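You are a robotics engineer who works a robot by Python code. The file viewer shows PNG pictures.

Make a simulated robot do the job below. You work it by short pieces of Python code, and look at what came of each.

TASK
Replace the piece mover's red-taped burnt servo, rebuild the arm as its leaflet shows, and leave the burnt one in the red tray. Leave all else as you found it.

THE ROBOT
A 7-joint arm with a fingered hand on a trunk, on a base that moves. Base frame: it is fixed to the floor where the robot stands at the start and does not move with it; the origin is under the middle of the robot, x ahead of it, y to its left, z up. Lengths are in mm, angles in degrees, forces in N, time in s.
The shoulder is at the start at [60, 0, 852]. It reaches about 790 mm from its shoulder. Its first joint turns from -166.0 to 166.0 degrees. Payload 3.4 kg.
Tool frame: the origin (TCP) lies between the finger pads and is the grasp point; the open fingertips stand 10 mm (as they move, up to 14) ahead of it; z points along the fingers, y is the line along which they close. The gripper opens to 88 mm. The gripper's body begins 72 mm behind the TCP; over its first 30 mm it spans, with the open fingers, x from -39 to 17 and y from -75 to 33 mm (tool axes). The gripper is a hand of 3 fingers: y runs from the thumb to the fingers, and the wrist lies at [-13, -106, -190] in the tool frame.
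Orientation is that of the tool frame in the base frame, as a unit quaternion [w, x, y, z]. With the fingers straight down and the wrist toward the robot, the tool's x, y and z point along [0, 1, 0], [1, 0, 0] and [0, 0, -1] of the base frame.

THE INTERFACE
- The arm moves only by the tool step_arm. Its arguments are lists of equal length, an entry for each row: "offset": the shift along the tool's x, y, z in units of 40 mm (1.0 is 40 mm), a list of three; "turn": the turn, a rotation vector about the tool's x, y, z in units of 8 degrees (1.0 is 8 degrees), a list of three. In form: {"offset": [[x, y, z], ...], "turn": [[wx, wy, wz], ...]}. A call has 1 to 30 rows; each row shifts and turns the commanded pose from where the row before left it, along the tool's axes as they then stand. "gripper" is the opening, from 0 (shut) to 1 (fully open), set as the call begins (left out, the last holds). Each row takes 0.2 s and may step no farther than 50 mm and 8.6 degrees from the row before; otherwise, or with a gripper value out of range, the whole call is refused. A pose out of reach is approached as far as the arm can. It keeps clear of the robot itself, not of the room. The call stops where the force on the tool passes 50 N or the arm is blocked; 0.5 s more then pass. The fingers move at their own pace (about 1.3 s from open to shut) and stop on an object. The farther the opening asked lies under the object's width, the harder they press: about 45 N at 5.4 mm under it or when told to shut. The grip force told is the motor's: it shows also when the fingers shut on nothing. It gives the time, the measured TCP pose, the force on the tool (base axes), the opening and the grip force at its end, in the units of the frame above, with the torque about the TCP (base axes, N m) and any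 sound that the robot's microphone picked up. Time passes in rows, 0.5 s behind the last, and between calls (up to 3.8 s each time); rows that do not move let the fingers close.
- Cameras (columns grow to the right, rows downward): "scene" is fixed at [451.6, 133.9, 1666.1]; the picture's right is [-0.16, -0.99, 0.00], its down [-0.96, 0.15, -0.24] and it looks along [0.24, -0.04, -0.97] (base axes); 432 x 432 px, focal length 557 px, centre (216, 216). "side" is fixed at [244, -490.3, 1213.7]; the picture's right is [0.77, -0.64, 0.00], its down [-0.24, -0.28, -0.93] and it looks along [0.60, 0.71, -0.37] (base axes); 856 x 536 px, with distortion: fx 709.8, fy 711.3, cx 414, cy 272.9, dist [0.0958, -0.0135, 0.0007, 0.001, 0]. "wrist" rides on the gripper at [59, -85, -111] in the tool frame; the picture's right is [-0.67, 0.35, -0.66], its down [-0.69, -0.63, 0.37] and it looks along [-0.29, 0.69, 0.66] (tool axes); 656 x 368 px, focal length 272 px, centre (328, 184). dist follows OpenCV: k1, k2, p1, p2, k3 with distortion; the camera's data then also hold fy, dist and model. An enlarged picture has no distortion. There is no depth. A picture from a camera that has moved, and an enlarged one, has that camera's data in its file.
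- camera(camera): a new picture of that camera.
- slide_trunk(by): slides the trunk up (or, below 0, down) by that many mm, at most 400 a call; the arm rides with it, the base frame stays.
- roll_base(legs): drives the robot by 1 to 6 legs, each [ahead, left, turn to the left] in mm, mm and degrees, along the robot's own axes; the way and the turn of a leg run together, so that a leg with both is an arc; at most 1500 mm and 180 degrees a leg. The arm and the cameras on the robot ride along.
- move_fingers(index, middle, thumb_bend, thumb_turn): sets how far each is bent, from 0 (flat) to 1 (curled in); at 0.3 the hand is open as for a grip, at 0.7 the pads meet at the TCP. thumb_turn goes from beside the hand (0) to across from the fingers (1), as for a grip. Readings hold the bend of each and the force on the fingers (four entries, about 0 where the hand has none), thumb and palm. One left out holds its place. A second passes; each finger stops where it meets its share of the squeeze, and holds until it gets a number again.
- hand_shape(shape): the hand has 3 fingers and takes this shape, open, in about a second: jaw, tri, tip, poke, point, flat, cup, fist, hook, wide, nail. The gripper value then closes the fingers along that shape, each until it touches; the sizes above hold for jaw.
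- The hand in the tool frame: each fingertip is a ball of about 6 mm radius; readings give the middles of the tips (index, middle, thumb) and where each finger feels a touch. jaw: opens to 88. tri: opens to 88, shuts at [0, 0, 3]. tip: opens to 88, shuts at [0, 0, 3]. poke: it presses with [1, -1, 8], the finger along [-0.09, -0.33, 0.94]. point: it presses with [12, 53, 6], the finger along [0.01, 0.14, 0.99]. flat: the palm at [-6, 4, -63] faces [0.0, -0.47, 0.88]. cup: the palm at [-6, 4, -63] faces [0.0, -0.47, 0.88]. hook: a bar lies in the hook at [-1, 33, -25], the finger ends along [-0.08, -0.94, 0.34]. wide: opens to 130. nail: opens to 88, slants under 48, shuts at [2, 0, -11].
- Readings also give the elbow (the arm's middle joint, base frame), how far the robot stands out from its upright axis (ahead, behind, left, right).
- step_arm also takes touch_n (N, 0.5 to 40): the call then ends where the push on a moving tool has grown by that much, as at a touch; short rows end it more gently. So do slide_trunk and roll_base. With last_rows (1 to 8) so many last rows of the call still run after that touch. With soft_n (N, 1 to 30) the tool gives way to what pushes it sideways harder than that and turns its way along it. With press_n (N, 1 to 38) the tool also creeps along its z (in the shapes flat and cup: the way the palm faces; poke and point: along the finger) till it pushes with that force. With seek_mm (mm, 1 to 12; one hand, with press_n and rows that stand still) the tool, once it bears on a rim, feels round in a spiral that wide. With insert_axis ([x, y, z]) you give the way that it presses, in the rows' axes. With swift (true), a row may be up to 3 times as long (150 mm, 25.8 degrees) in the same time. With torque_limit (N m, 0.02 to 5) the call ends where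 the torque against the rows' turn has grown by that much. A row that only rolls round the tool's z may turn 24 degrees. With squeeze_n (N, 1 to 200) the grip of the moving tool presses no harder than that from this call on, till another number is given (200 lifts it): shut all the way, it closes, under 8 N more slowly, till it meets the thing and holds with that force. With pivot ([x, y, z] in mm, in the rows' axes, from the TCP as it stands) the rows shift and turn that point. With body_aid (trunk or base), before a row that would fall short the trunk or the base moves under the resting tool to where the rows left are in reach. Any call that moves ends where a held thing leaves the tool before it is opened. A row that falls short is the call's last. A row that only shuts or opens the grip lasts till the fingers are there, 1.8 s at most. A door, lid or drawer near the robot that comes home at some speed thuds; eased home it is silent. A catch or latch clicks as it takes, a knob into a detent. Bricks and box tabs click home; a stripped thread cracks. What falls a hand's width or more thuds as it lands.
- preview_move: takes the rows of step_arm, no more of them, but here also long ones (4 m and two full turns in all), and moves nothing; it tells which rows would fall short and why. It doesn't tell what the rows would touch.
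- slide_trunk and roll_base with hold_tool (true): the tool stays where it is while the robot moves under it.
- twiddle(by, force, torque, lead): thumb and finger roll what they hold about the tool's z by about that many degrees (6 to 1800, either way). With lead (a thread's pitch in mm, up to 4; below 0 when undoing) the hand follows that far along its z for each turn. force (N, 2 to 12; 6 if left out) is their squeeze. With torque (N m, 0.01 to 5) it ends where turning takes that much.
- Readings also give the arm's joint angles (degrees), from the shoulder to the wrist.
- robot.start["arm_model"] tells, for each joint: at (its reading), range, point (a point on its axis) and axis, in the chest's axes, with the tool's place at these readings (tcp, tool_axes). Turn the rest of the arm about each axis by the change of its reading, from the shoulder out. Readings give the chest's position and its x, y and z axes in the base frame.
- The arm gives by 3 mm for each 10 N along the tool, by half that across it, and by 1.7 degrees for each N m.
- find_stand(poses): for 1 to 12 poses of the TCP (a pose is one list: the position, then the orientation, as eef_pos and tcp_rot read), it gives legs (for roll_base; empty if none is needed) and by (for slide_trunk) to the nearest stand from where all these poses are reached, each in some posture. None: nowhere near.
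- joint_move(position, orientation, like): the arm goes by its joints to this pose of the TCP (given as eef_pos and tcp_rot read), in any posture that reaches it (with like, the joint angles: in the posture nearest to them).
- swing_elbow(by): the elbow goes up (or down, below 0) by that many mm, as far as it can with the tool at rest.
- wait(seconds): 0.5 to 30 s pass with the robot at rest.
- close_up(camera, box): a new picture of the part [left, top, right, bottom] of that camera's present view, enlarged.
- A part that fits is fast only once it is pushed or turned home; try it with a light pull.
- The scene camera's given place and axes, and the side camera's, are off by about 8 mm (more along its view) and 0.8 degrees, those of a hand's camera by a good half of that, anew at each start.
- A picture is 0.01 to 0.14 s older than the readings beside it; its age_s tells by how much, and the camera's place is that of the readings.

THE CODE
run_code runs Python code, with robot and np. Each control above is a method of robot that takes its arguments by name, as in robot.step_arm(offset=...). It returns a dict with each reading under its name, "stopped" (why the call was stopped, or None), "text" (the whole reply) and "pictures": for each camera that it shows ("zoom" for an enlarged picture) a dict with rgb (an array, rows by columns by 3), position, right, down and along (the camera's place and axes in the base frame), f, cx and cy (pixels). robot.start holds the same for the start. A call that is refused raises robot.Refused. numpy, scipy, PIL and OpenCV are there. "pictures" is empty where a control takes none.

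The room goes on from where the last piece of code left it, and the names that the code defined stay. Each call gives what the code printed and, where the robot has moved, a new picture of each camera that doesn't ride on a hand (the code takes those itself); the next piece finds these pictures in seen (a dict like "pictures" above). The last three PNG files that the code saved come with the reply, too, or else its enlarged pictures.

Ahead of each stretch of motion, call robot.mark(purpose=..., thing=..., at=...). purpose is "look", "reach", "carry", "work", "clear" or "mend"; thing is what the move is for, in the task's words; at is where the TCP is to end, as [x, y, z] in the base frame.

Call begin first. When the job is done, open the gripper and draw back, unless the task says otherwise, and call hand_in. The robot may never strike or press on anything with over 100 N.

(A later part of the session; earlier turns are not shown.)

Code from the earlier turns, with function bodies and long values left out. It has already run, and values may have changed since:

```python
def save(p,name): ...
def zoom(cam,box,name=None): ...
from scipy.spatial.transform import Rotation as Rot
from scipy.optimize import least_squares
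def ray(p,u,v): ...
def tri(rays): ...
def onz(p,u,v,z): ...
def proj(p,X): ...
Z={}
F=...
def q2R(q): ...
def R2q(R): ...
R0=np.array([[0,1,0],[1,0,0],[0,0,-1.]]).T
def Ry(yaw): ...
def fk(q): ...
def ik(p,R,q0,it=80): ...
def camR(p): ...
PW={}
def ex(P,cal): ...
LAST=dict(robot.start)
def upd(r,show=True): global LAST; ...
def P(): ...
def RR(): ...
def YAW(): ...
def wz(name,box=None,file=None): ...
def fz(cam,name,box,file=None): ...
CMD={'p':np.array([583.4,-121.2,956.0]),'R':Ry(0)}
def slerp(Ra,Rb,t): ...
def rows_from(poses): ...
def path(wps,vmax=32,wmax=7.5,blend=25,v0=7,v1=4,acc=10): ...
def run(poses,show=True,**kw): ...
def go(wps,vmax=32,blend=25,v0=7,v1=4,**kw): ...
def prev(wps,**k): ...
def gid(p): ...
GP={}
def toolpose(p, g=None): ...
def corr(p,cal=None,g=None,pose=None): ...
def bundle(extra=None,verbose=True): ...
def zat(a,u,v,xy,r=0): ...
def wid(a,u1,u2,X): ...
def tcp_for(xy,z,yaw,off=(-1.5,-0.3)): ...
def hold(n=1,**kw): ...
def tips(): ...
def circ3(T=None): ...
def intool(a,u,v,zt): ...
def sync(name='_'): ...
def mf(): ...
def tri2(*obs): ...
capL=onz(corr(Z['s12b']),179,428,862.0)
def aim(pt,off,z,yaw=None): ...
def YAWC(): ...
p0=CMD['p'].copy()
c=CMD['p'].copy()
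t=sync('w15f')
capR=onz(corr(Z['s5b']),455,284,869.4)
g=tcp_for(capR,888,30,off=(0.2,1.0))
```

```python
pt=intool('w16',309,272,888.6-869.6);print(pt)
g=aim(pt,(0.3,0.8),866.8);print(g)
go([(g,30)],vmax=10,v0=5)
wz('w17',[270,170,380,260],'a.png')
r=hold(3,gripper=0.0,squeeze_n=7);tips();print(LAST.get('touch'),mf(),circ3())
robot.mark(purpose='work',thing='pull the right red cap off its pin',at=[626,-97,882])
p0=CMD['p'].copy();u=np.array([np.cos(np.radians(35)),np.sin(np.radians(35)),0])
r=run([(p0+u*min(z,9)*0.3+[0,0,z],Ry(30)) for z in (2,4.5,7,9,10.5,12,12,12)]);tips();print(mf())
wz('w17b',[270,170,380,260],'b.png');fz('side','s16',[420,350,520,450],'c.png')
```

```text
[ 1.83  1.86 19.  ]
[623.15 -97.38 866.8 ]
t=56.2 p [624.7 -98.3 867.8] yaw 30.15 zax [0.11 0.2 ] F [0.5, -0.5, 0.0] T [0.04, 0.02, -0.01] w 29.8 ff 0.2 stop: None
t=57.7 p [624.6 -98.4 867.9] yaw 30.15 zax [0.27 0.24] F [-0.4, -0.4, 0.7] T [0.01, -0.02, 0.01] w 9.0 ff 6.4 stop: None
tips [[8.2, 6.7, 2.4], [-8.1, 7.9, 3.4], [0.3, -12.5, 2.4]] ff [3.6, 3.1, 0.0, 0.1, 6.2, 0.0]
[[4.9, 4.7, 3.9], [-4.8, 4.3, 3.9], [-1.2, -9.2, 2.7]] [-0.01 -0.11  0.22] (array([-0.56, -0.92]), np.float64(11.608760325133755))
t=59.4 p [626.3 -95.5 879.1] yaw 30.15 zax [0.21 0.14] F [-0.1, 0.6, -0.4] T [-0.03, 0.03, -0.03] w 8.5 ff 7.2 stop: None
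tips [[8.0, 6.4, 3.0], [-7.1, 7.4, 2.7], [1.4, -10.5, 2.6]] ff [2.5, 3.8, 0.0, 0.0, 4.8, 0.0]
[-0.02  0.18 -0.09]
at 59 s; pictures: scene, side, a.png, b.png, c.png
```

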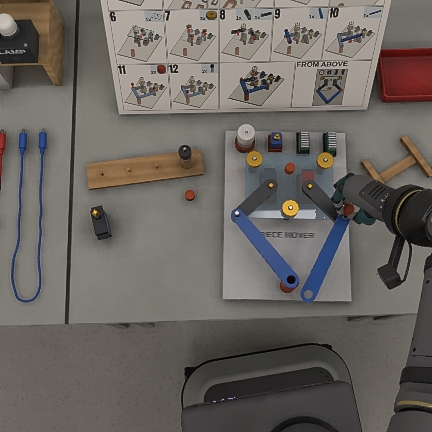

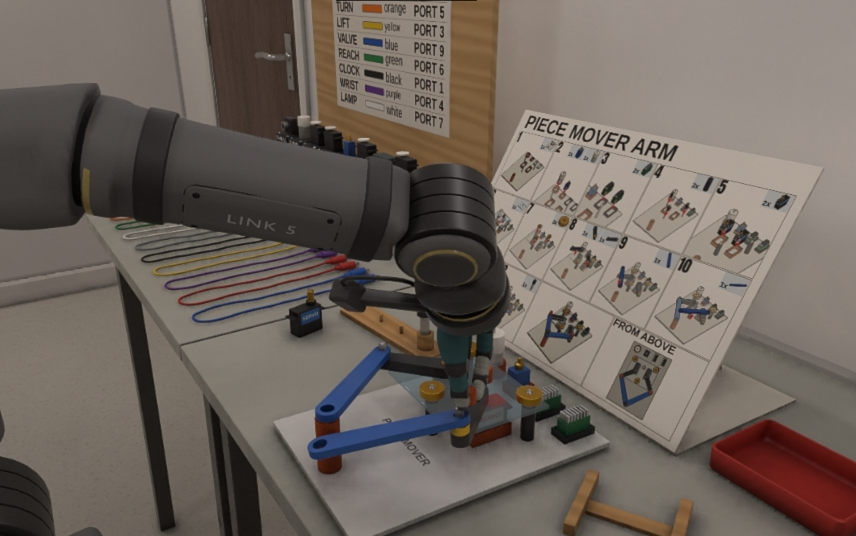

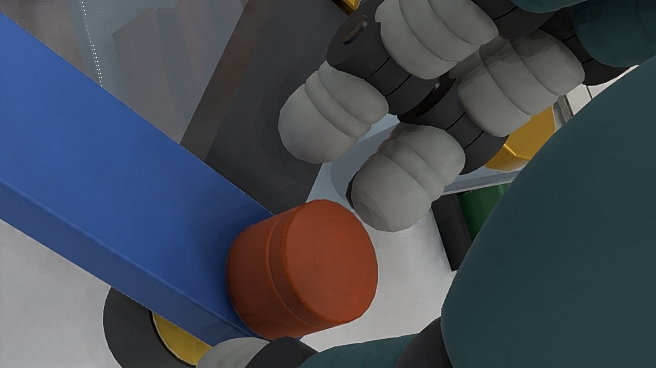

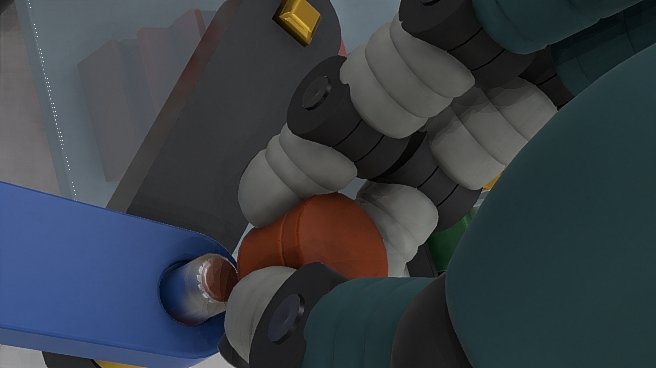

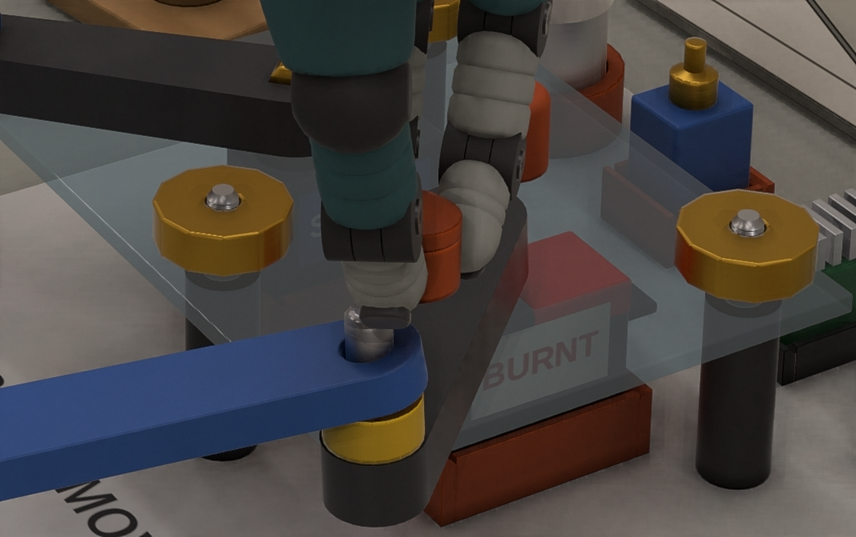

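```python
c=corr(Z['s14']);b=onz(c,46,490,780);h=zat('s14',51,430,b);print(b,h)
Hc={k:onz(c,*v,h) for k,v in {'a':(200,123),'b':(257,139),'c':(112,445),'d':(51,430),'e':(721,277),'f':(786,295)}.items()};print(Hc)
bb=onz(c,176,377,780);print('bar',bb,zat('s14',178,357,bb))
c=corr(Z['t5']);print([onz(c,*v,h) for v in [(265,309),(278,300),(343,394),(330,402),(357,254),(369,246)]])
robot.mark(purpose='carry',thing='right red cap to the table',at=[610,-175,790])
c0=CMD['p'].copy()
go([(c0+[0,0,14],30),([611,-172,885],30),([610,-175,797],30)],blend=25,squeeze_n=4);tips()
r=run([(np.array([610,-175,797-k]),Ry(30)) for k in (2,4,6,8,10,12)],touch_n=1.5);tips()
t=sync('w18f');print(t)
robot.mark(purpose='clear',thing='right red cap',at=[610,-175,880])
hold(1,gripper=0.33)
wz('w18',[270,170,380,260],'a.png');fz('side','s17',[295,385,495,490],'b.png');fz('scene','t17',[265,190,385,310],'c.png')
```

```text
[ 650.13 -191.99  780.  ] 791.0
{'a': array([ 724.09, -161.72,  791.  ]), 'b': array([ 727.7 , -170.14,  791.  ]), 'c': array([ 654.32, -199.67,  791.  ]), 'd': array([ 650.07, -191.99,  791.  ]), 'e': array([ 753.98, -236.14,  791.  ]), 'f': array([ 757.73, -244.73,  791.  ])}
bar [ 684.05 -189.12  780.  ] 783.8
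[array([ 723.08, -158.95,  791.  ]), array([ 728.15, -169.53,  791.  ]), array([ 653.54, -198.44,  791.  ]), array([ 649.39, -188.17,  791.  ]), array([ 752.93, -233.04,  791.  ]), array([ 757.49, -242.98,  791.  ])]
t=61.6 p [ 611.2 -176.5  797.5] yaw 30.15 zax [0.27 0.24] F [-0.4, -0.3, -0.6] T [0.02, -0.01, 0.01] w 6.8 ff 3.8 stop: None
tips [[7.7, 6.3, 4.9], [-7.1, 7.4, 2.7], [-0.1, -11.8, 1.9]] ff [2.1, 2.6, 0.0, 0.0, 3.0, 0.0]
t=63.2 p [ 611.5 -177.   790.8] yaw 30.15 zax [0.27 0.24] F [0.2, -0.2, 0.7] T [0.0, -0.01, 0.01] w 6.8 ff 3.8 stop: stopped in row 6: the force on the tool changed by as much as was asked; the commanded pose now lies on the row's line, as far along as the tool got
STOPPED stopped in row 6: the force on the tool changed by as much as was asked; the commanded pose now lies on the row's line, as far along as the tool got
tips [[7.7, 6.3, 4.9], [-7.1, 7.4, 2.7], [-0.1, -11.8, 1.9]] ff [3.4, 2.7, 0.1, 0.0, 3.0, 0.0]
[ 611.52 -176.78  790.74]
t=65.0 p [ 611.5 -177.   790.6] yaw 30.15 zax [0.11 0.2 ] F [-0.4, 0.8, -0.5] T [-0.02, 0.02, 0.03] w 29.5 ff 0.0 stop: None
at 65 s; pictures: scene, side, a.png, b.png, c.png
```

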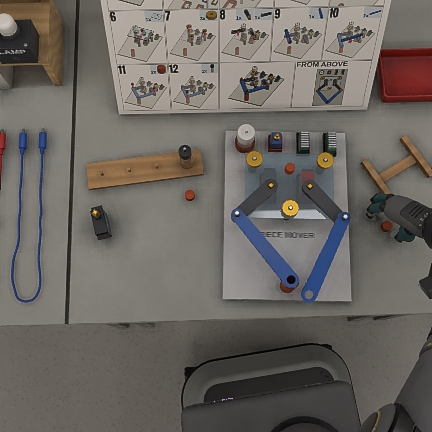

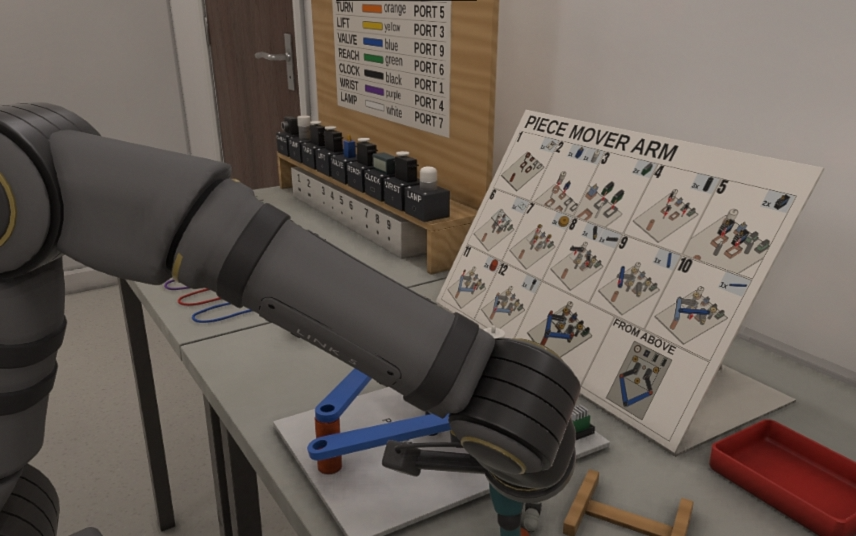

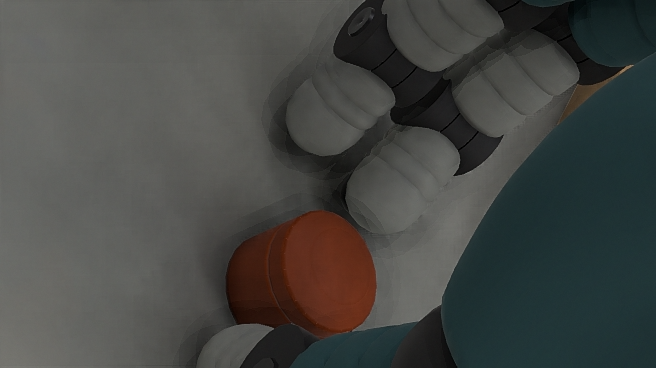

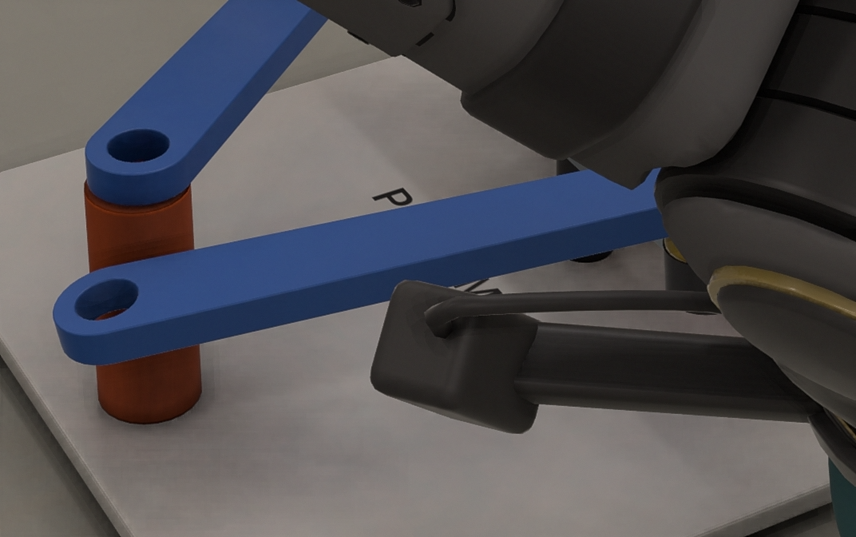

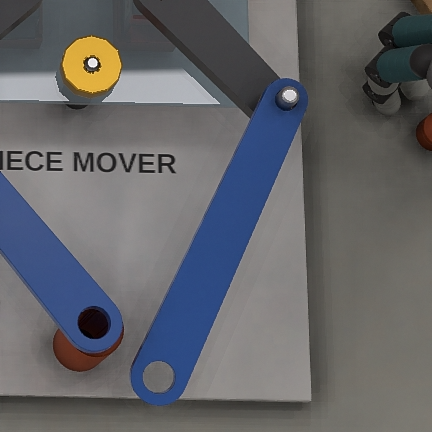

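```python
big,e=tri2(('s17',106,299),('t17',158,377));print(big,e)
pinR,e=tri2(('s16',369,313),('t17',290,95));print(pinR,e)
bigL,e=tri2(('s17',138,145),('t17',93.5,322));print(bigL,e)
sm=onz(corr(Z['t17']),286,100,857.5);print(sm,zat('s16',368,347,sm))
d=sm-big;print(np.linalg.norm(d),np.degrees(np.arctan2(d[1],d[0])),np.degrees(np.arcsin(d[2]/np.linalg.norm(d))))
c=corr(Z['t17']);e1=onz(c,186,387,846);e2=onz(c,138,360,846);print('width',np.linalg.norm(e1-e2))
print(wid('s17',108,169,bigL),wid('s17',86,192,bigL), wid('s16',344,394,pinR), wid('s13b',311,371,capL),wid('s13b',316,366,capL))
```

```text
[520.55 -22.88 835.53] [0.28045755267382316, 0.28045755267386496]
[621.89 -93.74 865.07] [0.3169395479243992, 0.31693954792440826]
[545.27   1.19 850.64] [0.33587480971168915, 0.33587480971147554]
[621.92 -93.96 857.5 ] 858.5
125.74100589243925 -35.03662437885766 10.062383308367776
width 21.843478249482104
13.1 22.8 8.2 9.5 7.9
at 65 s; pictures: none, as the robot has not moved
```

```python
def Rypr(a):
    a=np.atleast_1d(np.array(a,float));a=np.r_[a,np.zeros(3-len(a))]
    return Ry(a[0])@Rot.from_euler('y',a[1],degrees=True).as_matrix()@Rot.from_euler('x',a[2],degrees=True).as_matrix()
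def ypr(R):
    e=Rot.from_matrix(R0.T@R).as_euler('ZYX',degrees=True);return np.array([-e[0],e[1],e[2]])
def path(wps,vmax=32,wmax=7.5,blend=25,v0=7,v1=4,acc=10):
    pts=[np.r_[CMD['p'],ypr(CMD['R'])]]
    for p,y in wps:
        if y is None: a=pts[-1][3:]
        else: a=np.atleast_1d(np.array(y,float));a=np.r_[a,np.zeros(3-len(a))]
        pts.append(np.r_[p,a])
    pts=np.array(pts,float);k=vmax/wmax;S=np.array([1,1,1,k,k,k]);pts=pts*S
    dense=[pts[0]]
    for i in range(1,len(pts)-1):
        a,b,c=pts[i-1],pts[i],pts[i+1];la,lc=np.linalg.norm(b-a),np.linalg.norm(c-b)
        da=min(blend,la*(0.7 if i==1 else .5));dc=min(blend,lc*(0.7 if i==len(pts)-2 else .5))
        A=b+(a-b)*da/la;C=b+(c-b)*dc/lc
        for t in np.linspace(0,1,12): dense.append((1-t)**2*A+2*t*(1-t)*b+t*t*C)
    dense.append(pts[-1]);dense=np.array(dense)
    dl=np.diff(dense,axis=0);ds=np.maximum(np.linalg.norm(dl[:,:3],axis=1),np.linalg.norm(dl[:,3:],axis=1))
    s=np.r_[0,np.cumsum(ds)];L=s[-1];n=1
    while True:
        v=np.array([min(vmax,v0+acc*i,v1+acc*0.7*(n-1-i)) for i in range(n)],float)
        if v.sum()>=L:break
        n+=1
    ss=np.cumsum(v)*L/v.sum()
    out=np.array([np.interp(ss,s,dense[:,j]) for j in range(6)]).T/S
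    return [(o[:3],Rypr(o[3:])) for o in out]
print(ypr(Rypr([55,-10,2])),Rypr([55,-10])[:,0])
a=[55,-10];Rg=Rypr(a);assert Rg[2,0]<0
midtop=(big+np.r_[sm[:2],858.0])/2
gl=midtop-Rg@np.array([0,-0.3,-1.0]);print(gl)
robot.mark(purpose='reach',thing='right blue link',at=[float(x) for x in gl])
hov=gl-Rg[:,2]*24
wps=[(CMD['p']+[0,0,85],30),(gl-Rg[:,2]*48,[52,-8]),(hov,a)]
prev(wps)
go(wps,blend=22,gripper=0.42);tips()
wz('w19',None,'a.png');fz('side','s19',[295,360,495,490],'b.png');print(toolpose(Z['w19'])[0],CMD['p'])
```

```text
[ 55. -10.   2.] [-0.81  0.56 -0.17]
[571.55 -58.28 845.78]
every row is in reach
fingertips at the last pose, as now bent (base frame): [[575.0, -33.0, 865.0], [584.0, -44.0, 868.0], [558.0, -68.0, 867.0]]
t=67.7 p [569.4 -54.1 868.7] yaw 54.85 zax [ 8.06 -5.55] F [0.3, 0.6, -0.5] T [0.02, 0.02, -0.02] w 35.1 ff 0.0 stop: None
tips [[7.9, 23.6, 3.2], [-7.2, 23.5, 2.9], [0.0, -25.3, 3.4]] ff [0.0, 0.0, 0.0, 0.0, 0.0, 0.1]
[569.01 -53.77 868.46] [568.14 -55.89 869.42]
at 68 s; pictures: scene, side, a.png, b.png
```

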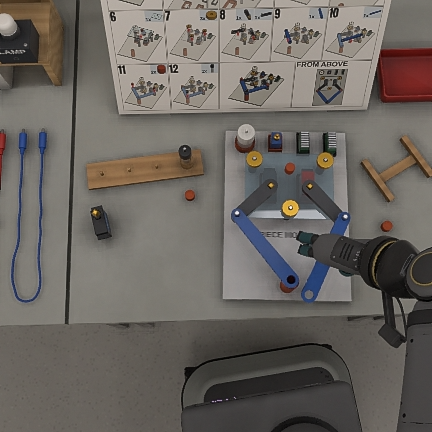

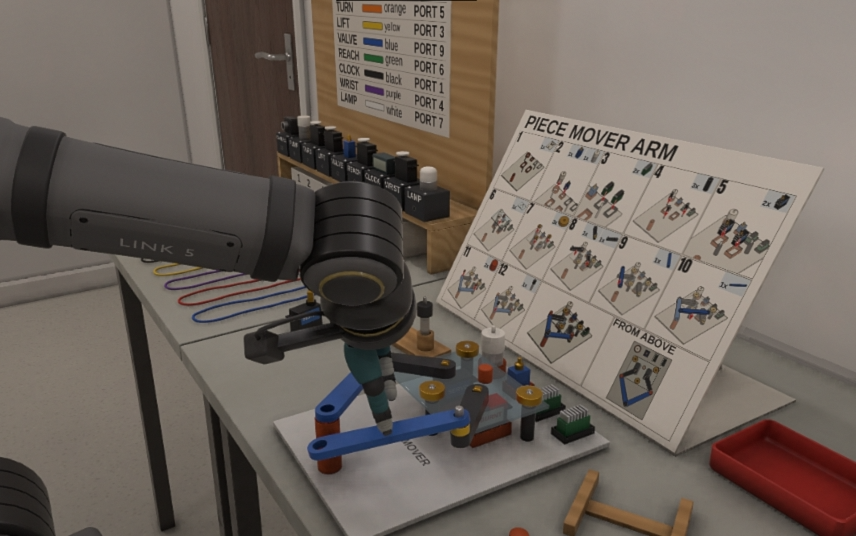

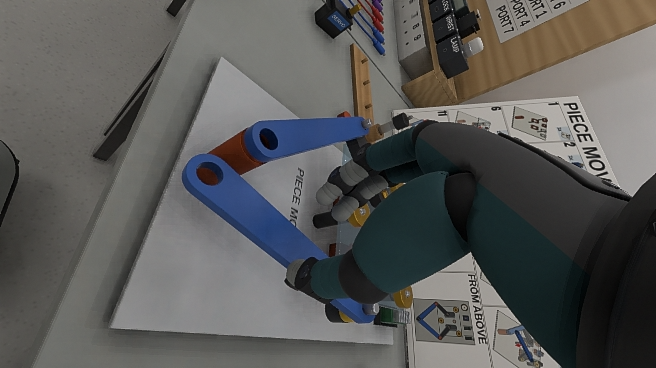

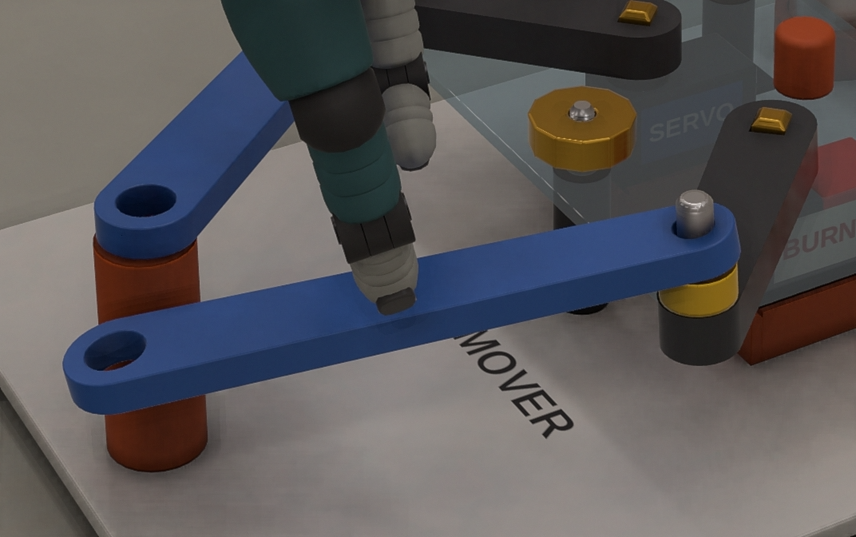

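```python
wz('w19a',[170,110,310,200],'a.png');wz('w19b',[310,275,420,337],'b.png')
```

```text
at 68 s; pictures: a.png, b.png
```

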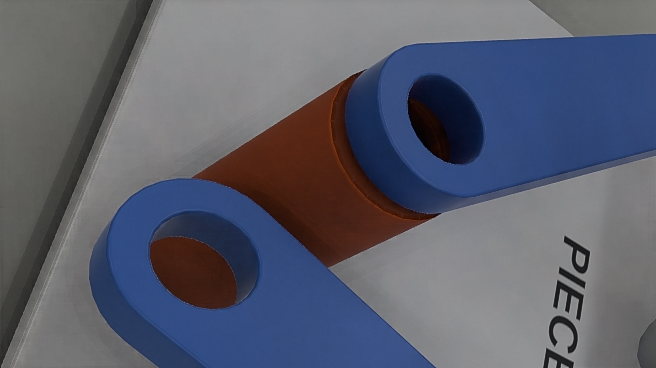

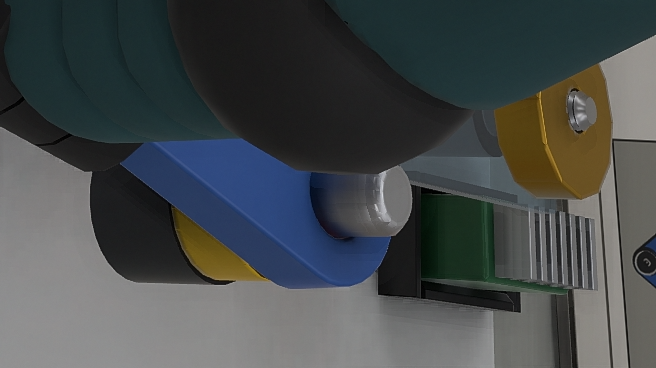

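```python
def locate(obs,rot=False,zfix=None,verbose=True):
    p=Z[obs[0][0]];t0,Rt=toolpose(p)
    def res(x):
        R=Rot.from_rotvec(np.radians(x[3:])).as_matrix()@Rt;out=[]
        for a,u,v,X in obs:
            c=corr(Z[a],pose=(t0+x[:3],R));mm=np.linalg.norm(np.array(X)-c['position'])/c['f']
            out+=list((proj(c,X)-[u,v])*mm/0.3)
        return np.r_[out,x[:3]/[1.2,1.2,.7],x[3:]/(0.15 if rot else 0.01)]
    s=least_squares(res,np.zeros(6))
    if verbose: print('located',t0+s.x[:3],'corr',s.x,'res',res(s.x)[:-6]*.3)
    GP[gid(p)]=GP.get(gid(p),np.zeros(6))+s.x
    return t0+s.x[:3]
SH=np.array([0.1,-0.5,0])  # shift of the base plate since the survey
t=locate([('w19a',204.5,260,big),('w19a',445.5,119,bigL),('w19b',397,199,pinR),('w19b',591,110,PW['studR']+SH)],rot=True)
CMD['p']=t.copy()
go([(gl,a)],vmax=10,v0=5);tips()
r=hold(3,gripper=0.0,squeeze_n=8);tips();print(LAST.get('touch'),mf())
wz('w20',[170,110,420,340],'a.png');fz('side','s19',[295,360,495,490],'b.png')
```

```text
located [569.58 -54.46 867.66] corr [ 0.57 -0.69 -0.8   0.1   0.14 -0.2 ] res [ 0.06 -0.06  0.24 -0.   -0.25 -0.01 -0.1   0.15]
t=68.8 p [569.  -58.7 847.9] yaw 54.85 zax [ 8.06 -5.55] F [0.4, 0.3, -0.1] T [0.04, 0.02, 0.02] w 35.1 ff 0.0 stop: None
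tips [[7.9, 23.6, 3.2], [-7.2, 23.5, 2.9], [0.0, -25.3, 3.4]] ff [0.0, 0.0, 0.0, 0.1, 0.0, 0.1]
t=70.4 p [568.9 -58.7 848. ] yaw 55.07 zax [ 8.08 -5.54] F [0.1, -0.6, -0.2] T [0.03, 0.0, -0.03] w 15.8 ff 8.2 stop: None
tips [[7.4, 14.7, 4.0], [-8.2, 13.7, 3.2], [-0.5, -15.0, 1.6]] ff [3.6, 3.7, 0.0, 0.0, 7.1, 0.0]
[[6.8, 10.2, 3.9], [-8.4, 10.3, 2.6], [0.1, -10.6, 1.3]] [ 0.05 -0.07 -0.02]
at 70 s; pictures: scene, side, a.png, b.png
```

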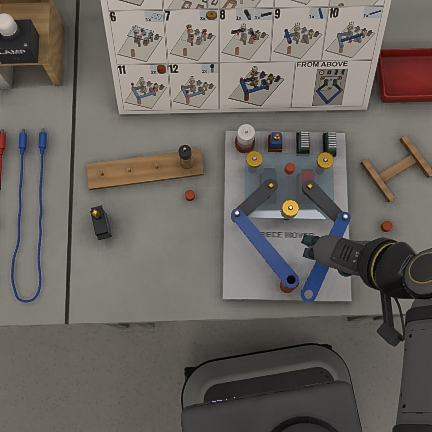

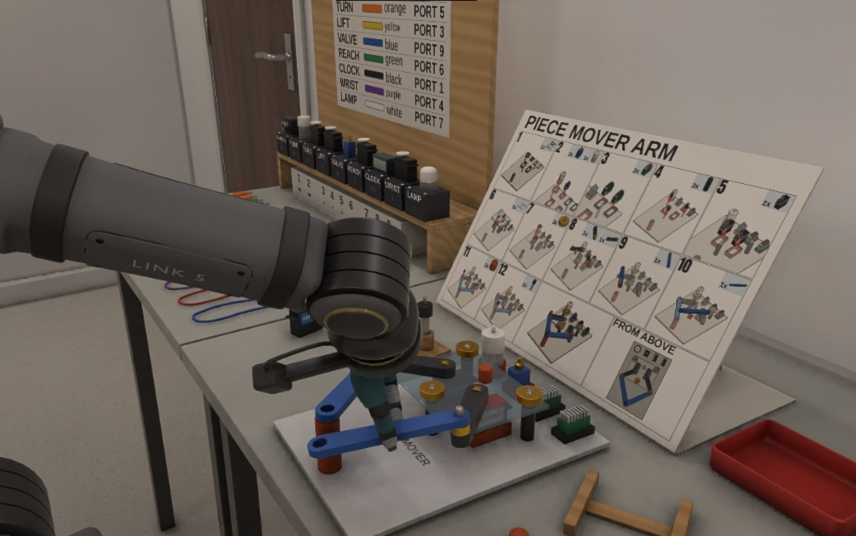

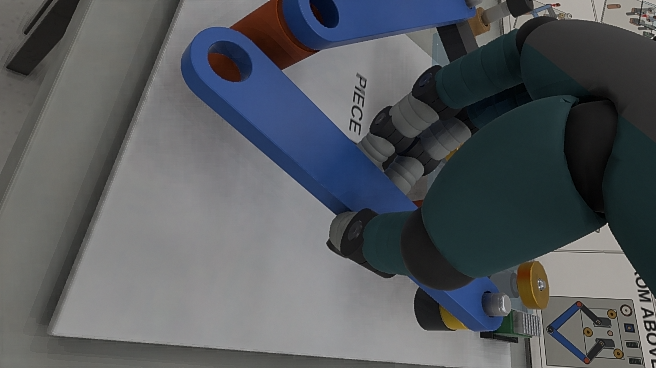

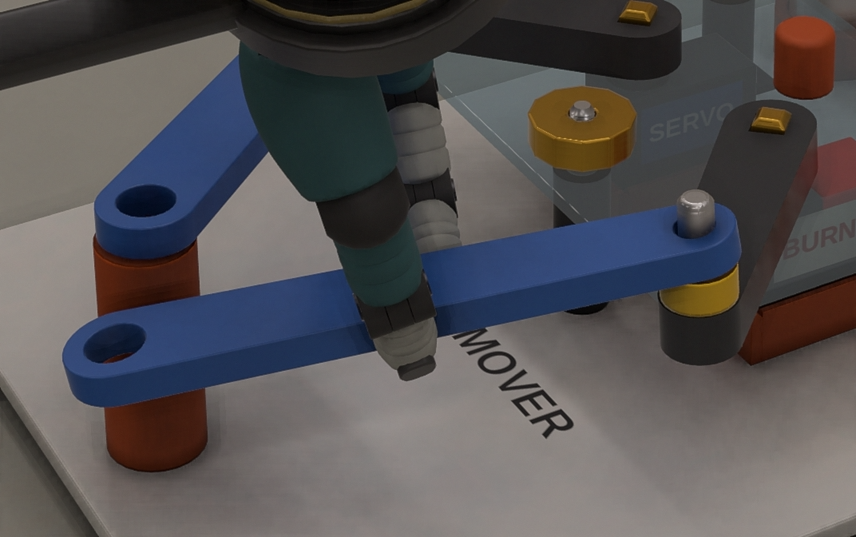

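```python
robot.mark(purpose='carry',thing='right blue link to the wooden rest',at=[727,-208,798])
pv=np.array([621.9,-94,854.]);loc=CMD['R'].T@(pv-CMD['p']);print(loc)
ps=[]
for f,dz in [(.15,0),(.45,0),(.78,0),(1,0.5),(1,3),(1,7),(1,12),(1,18),(1,23)]:
    R=Rypr([55,-10*(1-f)]);ps.append((pv+f*np.array([1.2,-1.0,0.3])+[0,0,dz]-R@loc,R))
r=run(ps,touch_n=4);tips()
wz('w21',[170,110,420,340],'a.png');fz('side','s19',[295,360,495,490],'b.png')
```

```text
[-62.22  -0.38   2.63]
t=72.7 p [571.6 -59.  880.1] yaw 54.98 zax [-0.03 -0.11] F [0.4, -0.8, -0.8] T [0.0, -0.01, 0.0] w 15.9 ff 7.8 stop: None
tips [[7.4, 14.7, 4.0], [-8.2, 13.7, 3.2], [-0.5, -15.0, 1.6]] ff [3.6, 3.5, 0.1, 0.0, 7.0, 0.0]
at 73 s; pictures: scene, side, a.png, b.png
```

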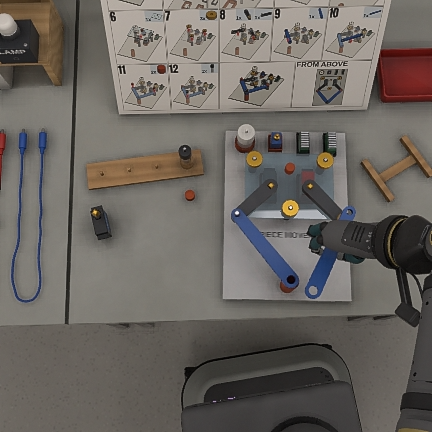

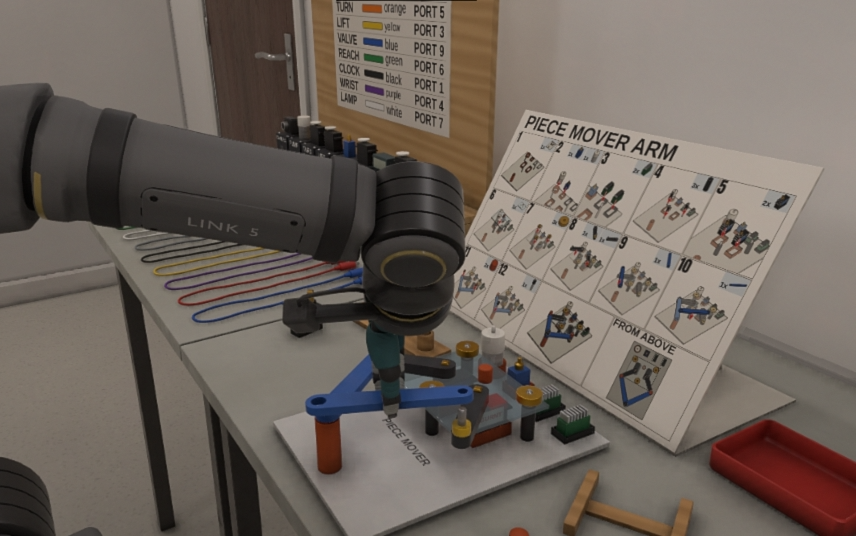

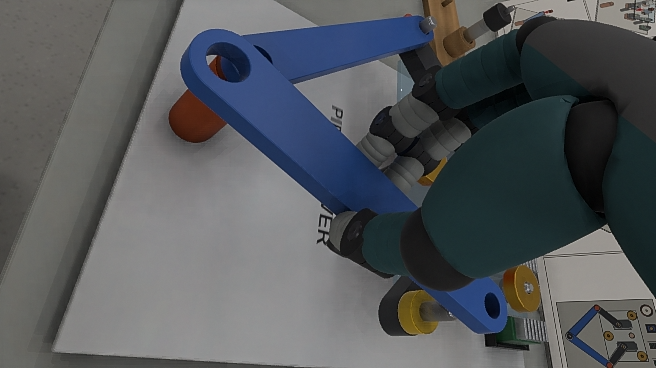

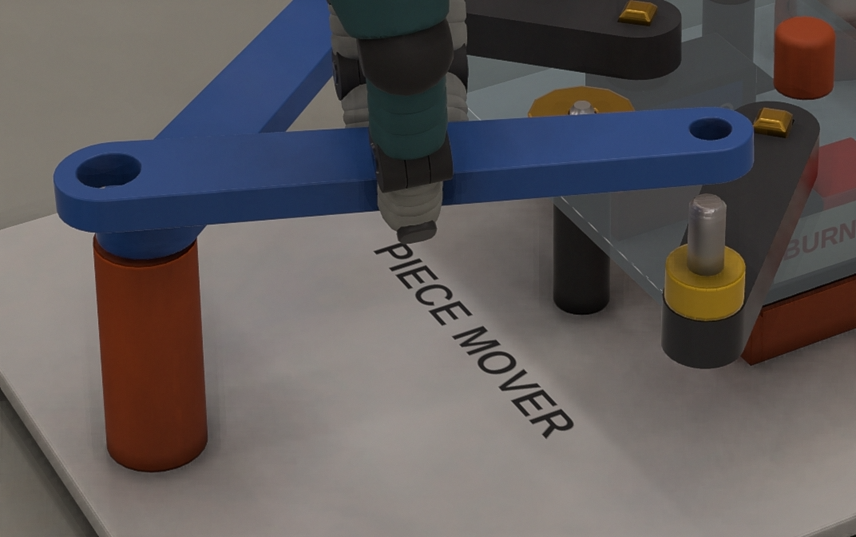

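```python
HC=np.array([704,-218.]);hu=np.array([np.cos(np.radians(22.3)),np.sin(np.radians(22.3))])
pr=HC+24.5*hu
wps=[(CMD['p']+[8,-8,10],53),([pr[0]-10,pr[1]+6,885],23),([*pr,806],22.3)]
go(wps,blend=35);tips()
r=run([(np.r_[pr,806-k],Ry(22.3)) for k in (2,4,6,8,10,12)],touch_n=1.5);tips()
t=sync('w22f');print(t);LINKR_PARK=t.copy()
wz('w22',[170,110,420,340],'a.png');fz('side','s22',[540,420,740,536],'b.png')
```

```text
t=75.7 p [ 723.8 -209.   806.3] yaw 22.17 zax [-0.45 -0.25] F [-0.1, 1.0, -0.2] T [0.01, 0.01, -0.01] w 16.4 ff 8.3 stop: None
tips [[6.9, 12.6, 3.2], [-8.2, 13.7, 3.2], [-0.5, -15.0, 1.6]] ff [4.0, 3.5, 0.0, 0.0, 7.3, 0.0]
t=77.4 p [ 725.1 -208.4  798.7] yaw 22.17 zax [-0.38 -0.16] F [-0.3, -0.9, -0.2] T [-0.01, 0.0, -0.02] w 16.4 ff 8.2 stop: stopped in row 6: the force on the tool changed by as much as was asked; the commanded pose now lies on the row's line, as far along as the tool got
STOPPED stopped in row 6: the force on the tool changed by as much as was asked; the commanded pose now lies on the row's line, as far along as the tool got
tips [[6.9, 12.6, 3.2], [-7.8, 13.0, 3.1], [-0.5, -15.0, 1.6]] ff [4.1, 3.6, 0.0, 0.0, 7.7, 0.0]
[ 724.69 -209.14  798.16]
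at 77 s; pictures: scene, side, a.png, b.png
```

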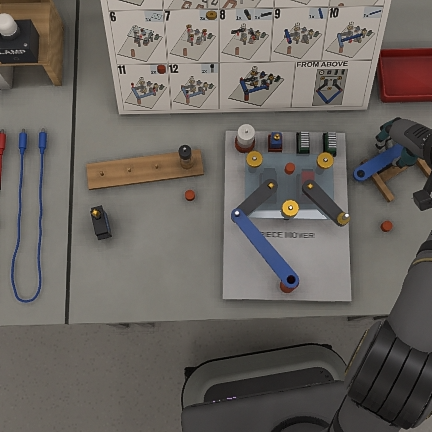

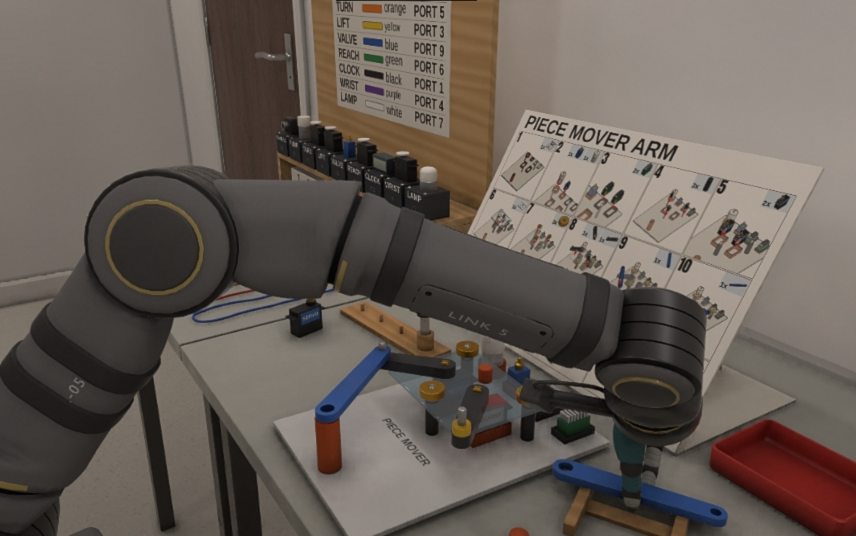

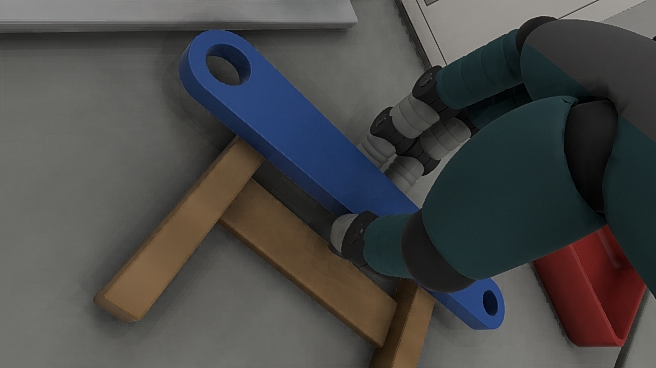

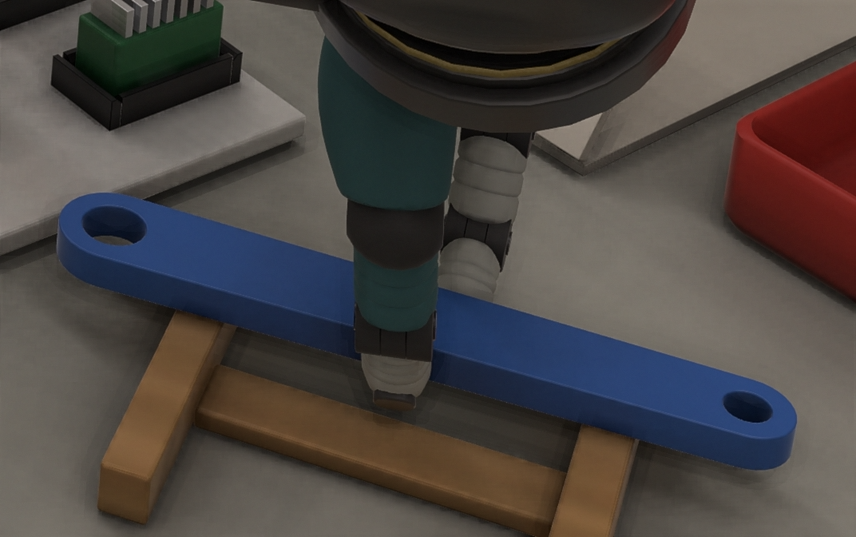

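```python
fz('scene','t23',[215,190,315,295],'c.png');fz('side','s23',[300,335,420,430])
robot.mark(purpose='clear',thing='right blue link',at=[725,-209,880])
hold(1,gripper=0.42)
pinL=onz(corr(Z['s15']),350,313,857.6);print(pinL)
d=pinL-bigL;yl=np.degrees(np.arctan2(d[1],d[0]))-90;print(np.linalg.norm(d[:2]),yl)
mid=(pinL+bigL)/2
robot.mark(purpose='reach',thing='left blue link',at=[float(mid[0]),float(mid[1]),849])
wps=[(CMD['p']+[0,0,92],22),([mid[0]+8,mid[1]-12,895],yl+6),([mid[0],mid[1],872],yl)]
prev(wps)
go(wps,blend=25);tips();print(LAST['joint angles'])
wz('w23',None,'a.png');print(toolpose(Z['w23'])[0],CMD['p'])
```

```text
t=78.9 p [ 725.1 -208.4  799.1] yaw 22.17 zax [-0.45 -0.25] F [0.2, 1.1, 0.3] T [-0.03, -0.01, -0.01] w 36.0 ff 0.1 stop: None
[653.82  60.77 857.6 ]
123.82150512982226 -61.23378787416341
every row is in reach
fingertips at the last pose, as now bent (base frame): [[616.0, 13.0, 870.0], [604.0, 6.0, 870.0], [587.0, 53.0, 870.0]]
t=82.9 p [598.9  32.6 872.4] yaw -61.18 zax [0.47 0.48] F [-0.5, -0.4, 0.0] T [0.0, -0.02, 0.02] w 36.1 ff 0.1 stop: None
tips [[7.0, 23.5, 2.7], [-7.4, 24.3, 2.9], [-0.4, -25.1, 2.7]] ff [0.1, 0.0, 0.0, 0.1, 0.1, 0.1]
[-0.7, -11.9, 18.2, 117.0, -34.7, 70.3, 91.1]
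[598.59  31.54 871.83] [599.54  30.98 872.  ]
at 83 s; pictures: scene, side, c.png, a.png
```

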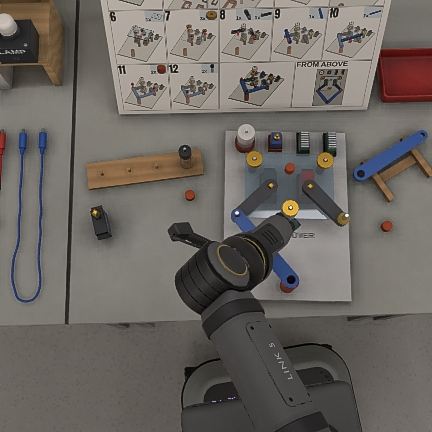

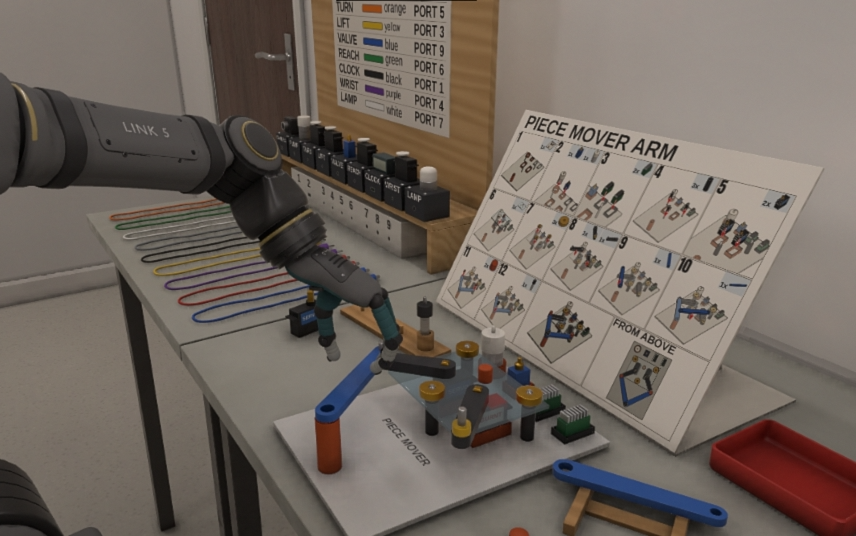

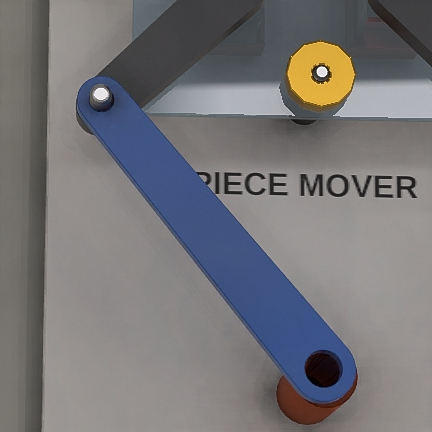

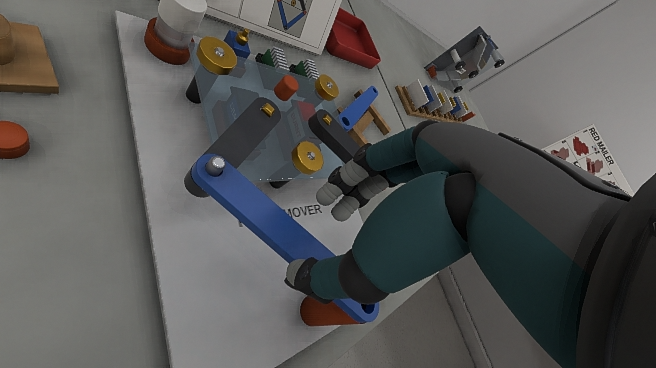

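```python
wz('w23a',[185,35,305,125],'a.png');wz('w23b',[185,100,345,190],'b.png');wz('w23c',[300,270,410,332],'c.png')
```

```text
at 83 s; pictures: a.png, b.png, c.png
```

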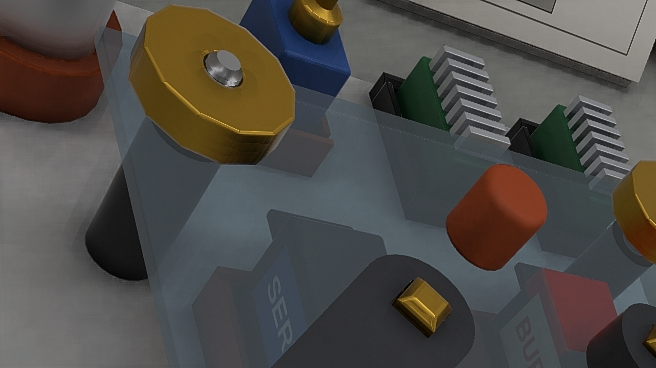

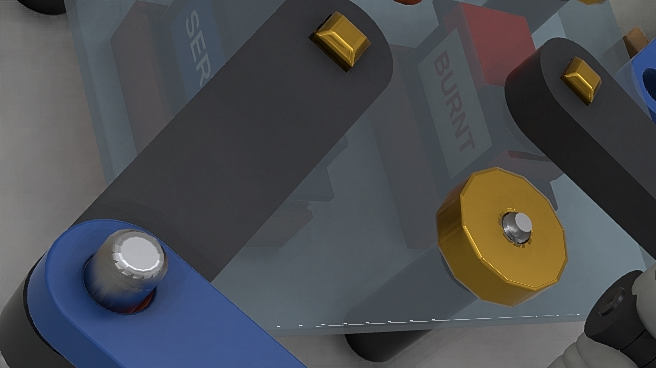

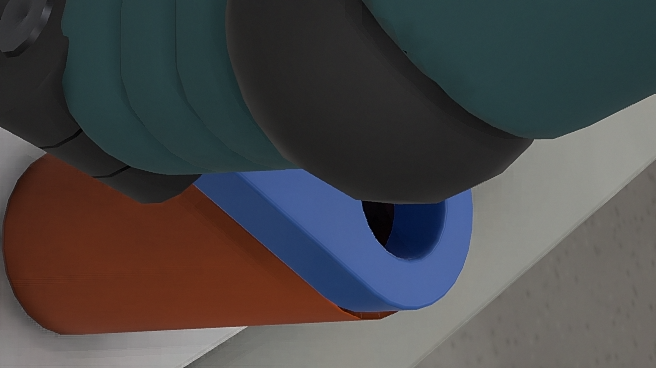

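```python
fz('side','s24',[410,335,550,425],'a.png');fz('scene','t24',[245,145,335,225],'b.png');wz('w23d',[280,60,390,135],'c.png')
```

```text
at 83 s; pictures: a.png, b.png, c.png
```

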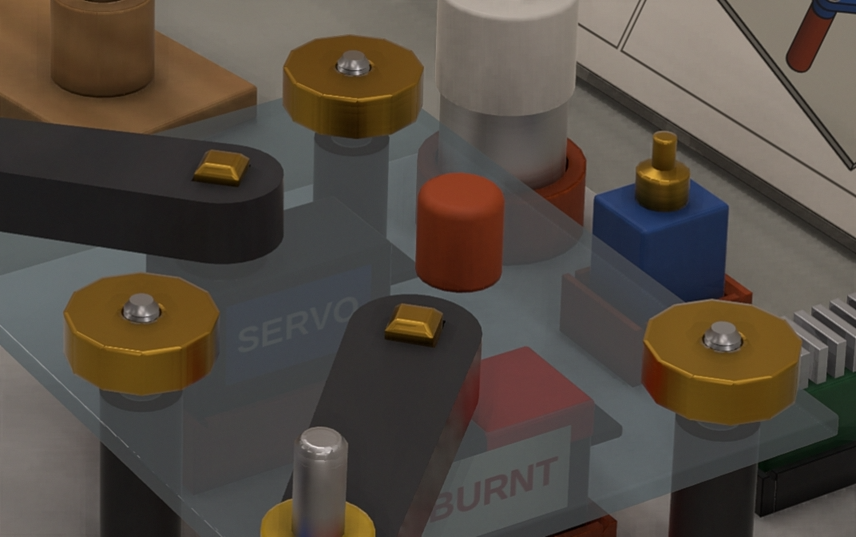

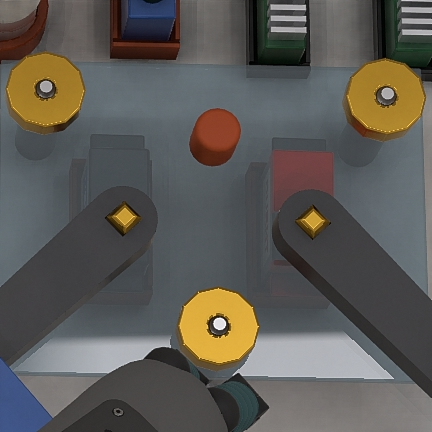

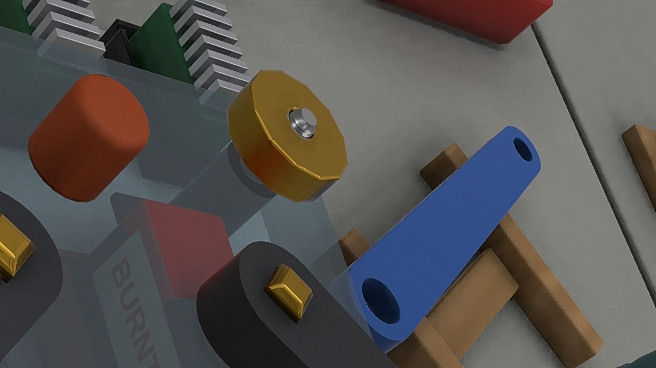

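```python
F['studL2']=[('w23a',229,59.5),('s24',353.5,56),('t24',46,88)]
F['studF2']=[('w23b',523,221.5),('s24',141.5,299.5),('t24',220,324)]
F['studR2']=[('w23d',308.5,116),('s24',723.5,327),('t24',387.5,94),('w19b',591,110)]
F['shaftL2']=[('w23a',428,300),('w23b',345.5,34),('s24',222.5,158),('t24',124,217)]
F['shaftR2']=[('w23d',293,286),('w23b',586,76),('s24',415.5,315),('t24',314.5,221)]
F['pinL']=[('w23b',139,253),('s15',350,312),('t23',100.5,93)]
F['bigL']=[('s17',138,145),('t17',93.5,322),('w19a',445.5,119),('t23',323.5,369)]
F['bigR']=[('s17',106,299),('t17',158,377),('w19a',204.5,260)]
F['pinR0']=[('s16',369,313),('t17',290,95),('w19b',397,199)]
F['Hbig']=[('s22',114,225),('w23d',380.5,301),('w22',228.5,65)]
F['Hsm']=[('s22',748,407),('w23d',523,149),('w22',490,301)]
def ex(P,cal):
    o=[(P['studF'][2]-P['studR'][2])/.1,(P['studF'][2]-P['studL'][2])/.1,(P['shaftR'][2]-P['shaftL'][2])/.1,(P['peg1'][2]-P['peg3'][2])/.3]
    o+=[(P[k+'2'][2]-P[k][2])/.1 for k in('studF','studR','studL')]
    o+=[(np.linalg.norm(P['studL']-P['studR'])-110)/.3,(np.linalg.norm(P['peg1']-P['peg3'])-90)/.3,(np.linalg.norm(P['Hbig']-P['Hsm'])-125)/.3]
    return o
bundle(ex)
print(toolpose(Z['w23'])[0],CMD['p'])
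```

```text
{'scene': array([ 5.7 , -5.09, 10.07,  0.07,  0.22,  0.27]), 'side': array([-0.3 ,  0.56, 10.  , -0.27, -0.43,  0.22]), 'wrist': array([-0.98,  1.5 ,  3.86,  0.35,  0.29,  0.13])} cost 46.75736997032971
[ 295.8  -73.9 1066.9] [-0.02 -0.15 -0.14 -0.11 -0.   -0.  ]
[ 441.8   10.3 1023.2] [-0.43  0.23  0.02 -0.02  0.03  0.11]
[456.7 -78.4 967.6] [ 0.01 -0.28 -0.38  0.05  0.02 -0.11]
[ 498.2  -61.9 1065.9] [ 0.67  0.17  0.16  0.08 -0.04 -0.06]
[608.7 132.5 983.1] [-0.24  0.06  0.08 -0.04  0.03  0.16]
[ 624.5 -186.4  909.5] [-0.46 -0.24  0.19  0.02  0.01 -0.06]
[666.5 130.6 983.6] [ 0.43  0.27  0.08  0.01 -0.01 -0.01]
pintop [543.23  -0.31 883.38] s1:0.2 t3:0.1 w0:0.4 w1c:0.2 w2a:0.0
studF [652.59 -20.84 843.66] s2:0.2 t2:0.2 w0:0.4 w1b:0.2
studR [718.82 -89.17 843.68] s2:0.2 t2:0.3 w0:0.9 w1b:0.3
studL [739.24  19.   843.68] s3:0.3 t1:0.2 w0:0.1 w1a:0.3
shaftR [680.36 -56.36 846.26] s2:0.2 t2:0.2 w0:0.4 w1b:0.1
shaftL [691.5    2.55 846.25] s3:0.1 t1:0.1 w0:0.1 w1a:0.2
capR [622.54 -96.64 870.32] s2:0.2 t2:0.6 w0:0.4 w1b:0.1
capL [651.78  60.73 863.  ] s3:0.2 t1:0.5 w1c:0.6 w2b:0.2
newshaft [694.77 272.65 837.53] s4:0.2 t4:0.1 w2b:0.6
peg1 [770.47 262.26 799.56] s4:0.3 t4:0.1 w2b:1.0
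peg2 [769.1  217.11 799.7 ] s4:0.1 t4:0.2 w2b:0.8
peg3 [768.17 172.32 799.44] s4:0.1 t4:0.2 w2b:0.2 w10:0.1
cup [767.39 122.65 808.75] s4:0.2 t4:0.1 w2b:0.8 w10:0.1
pegbd [749.89 287.84 787.89] s4:0.2 t4:0.5 w2b:1.1
pegbd2 [792.47 286.64 788.13] s4:0.0 t4:0.1
motor [784.04  23.14 849.84] s3:0.1 t6:0.9 w0:0.9 w1a:0.2
studL2 [739.2   18.59 843.71] w23a:0.2 s24:0.1 t24:0.2
studF2 [652.76 -21.34 843.66] w23b:0.1 s24:0.1 t24:0.2
studR2 [719.33 -89.45 843.71] w23d:0.1 s24:0.1 t24:0.2 w19b:0.1
shaftL2 [691.69   2.26 846.13] w23a:0.1 w23b:0.1 s24:0.2 t24:0.1
shaftR2 [680.97 -56.86 845.85] w23d:0.2 w23b:0.2 s24:0.2 t24:0.5
pinL [654.11  61.53 857.8 ] w23b:0.1 s15:0.2 t23:0.4
bigL [544.49   0.54 851.3 ] s17:0.1 t17:0.4 w19a:0.1 t23:0.1
bigR [520.   -23.53 836.21] s17:0.1 t17:0.2 w19a:0.1
pinR0 [621.06 -93.96 866.12] s16:0.3 t17:0.3 w19b:0.2
Hbig [ 700.27 -152.17  800.3 ] s22:0.2 w23d:0.1 w22:0.2
Hsm [ 749.35 -267.02  800.47] s22:0.1 w23d:0.2 w22:0.4
[array([0.15, 0.46]), array([ 0.  , -0.35])]
[598.35  31.59 871.91] [599.54  30.98 872.  ]
at 83 s; pictures: none, as the robot has not moved
```

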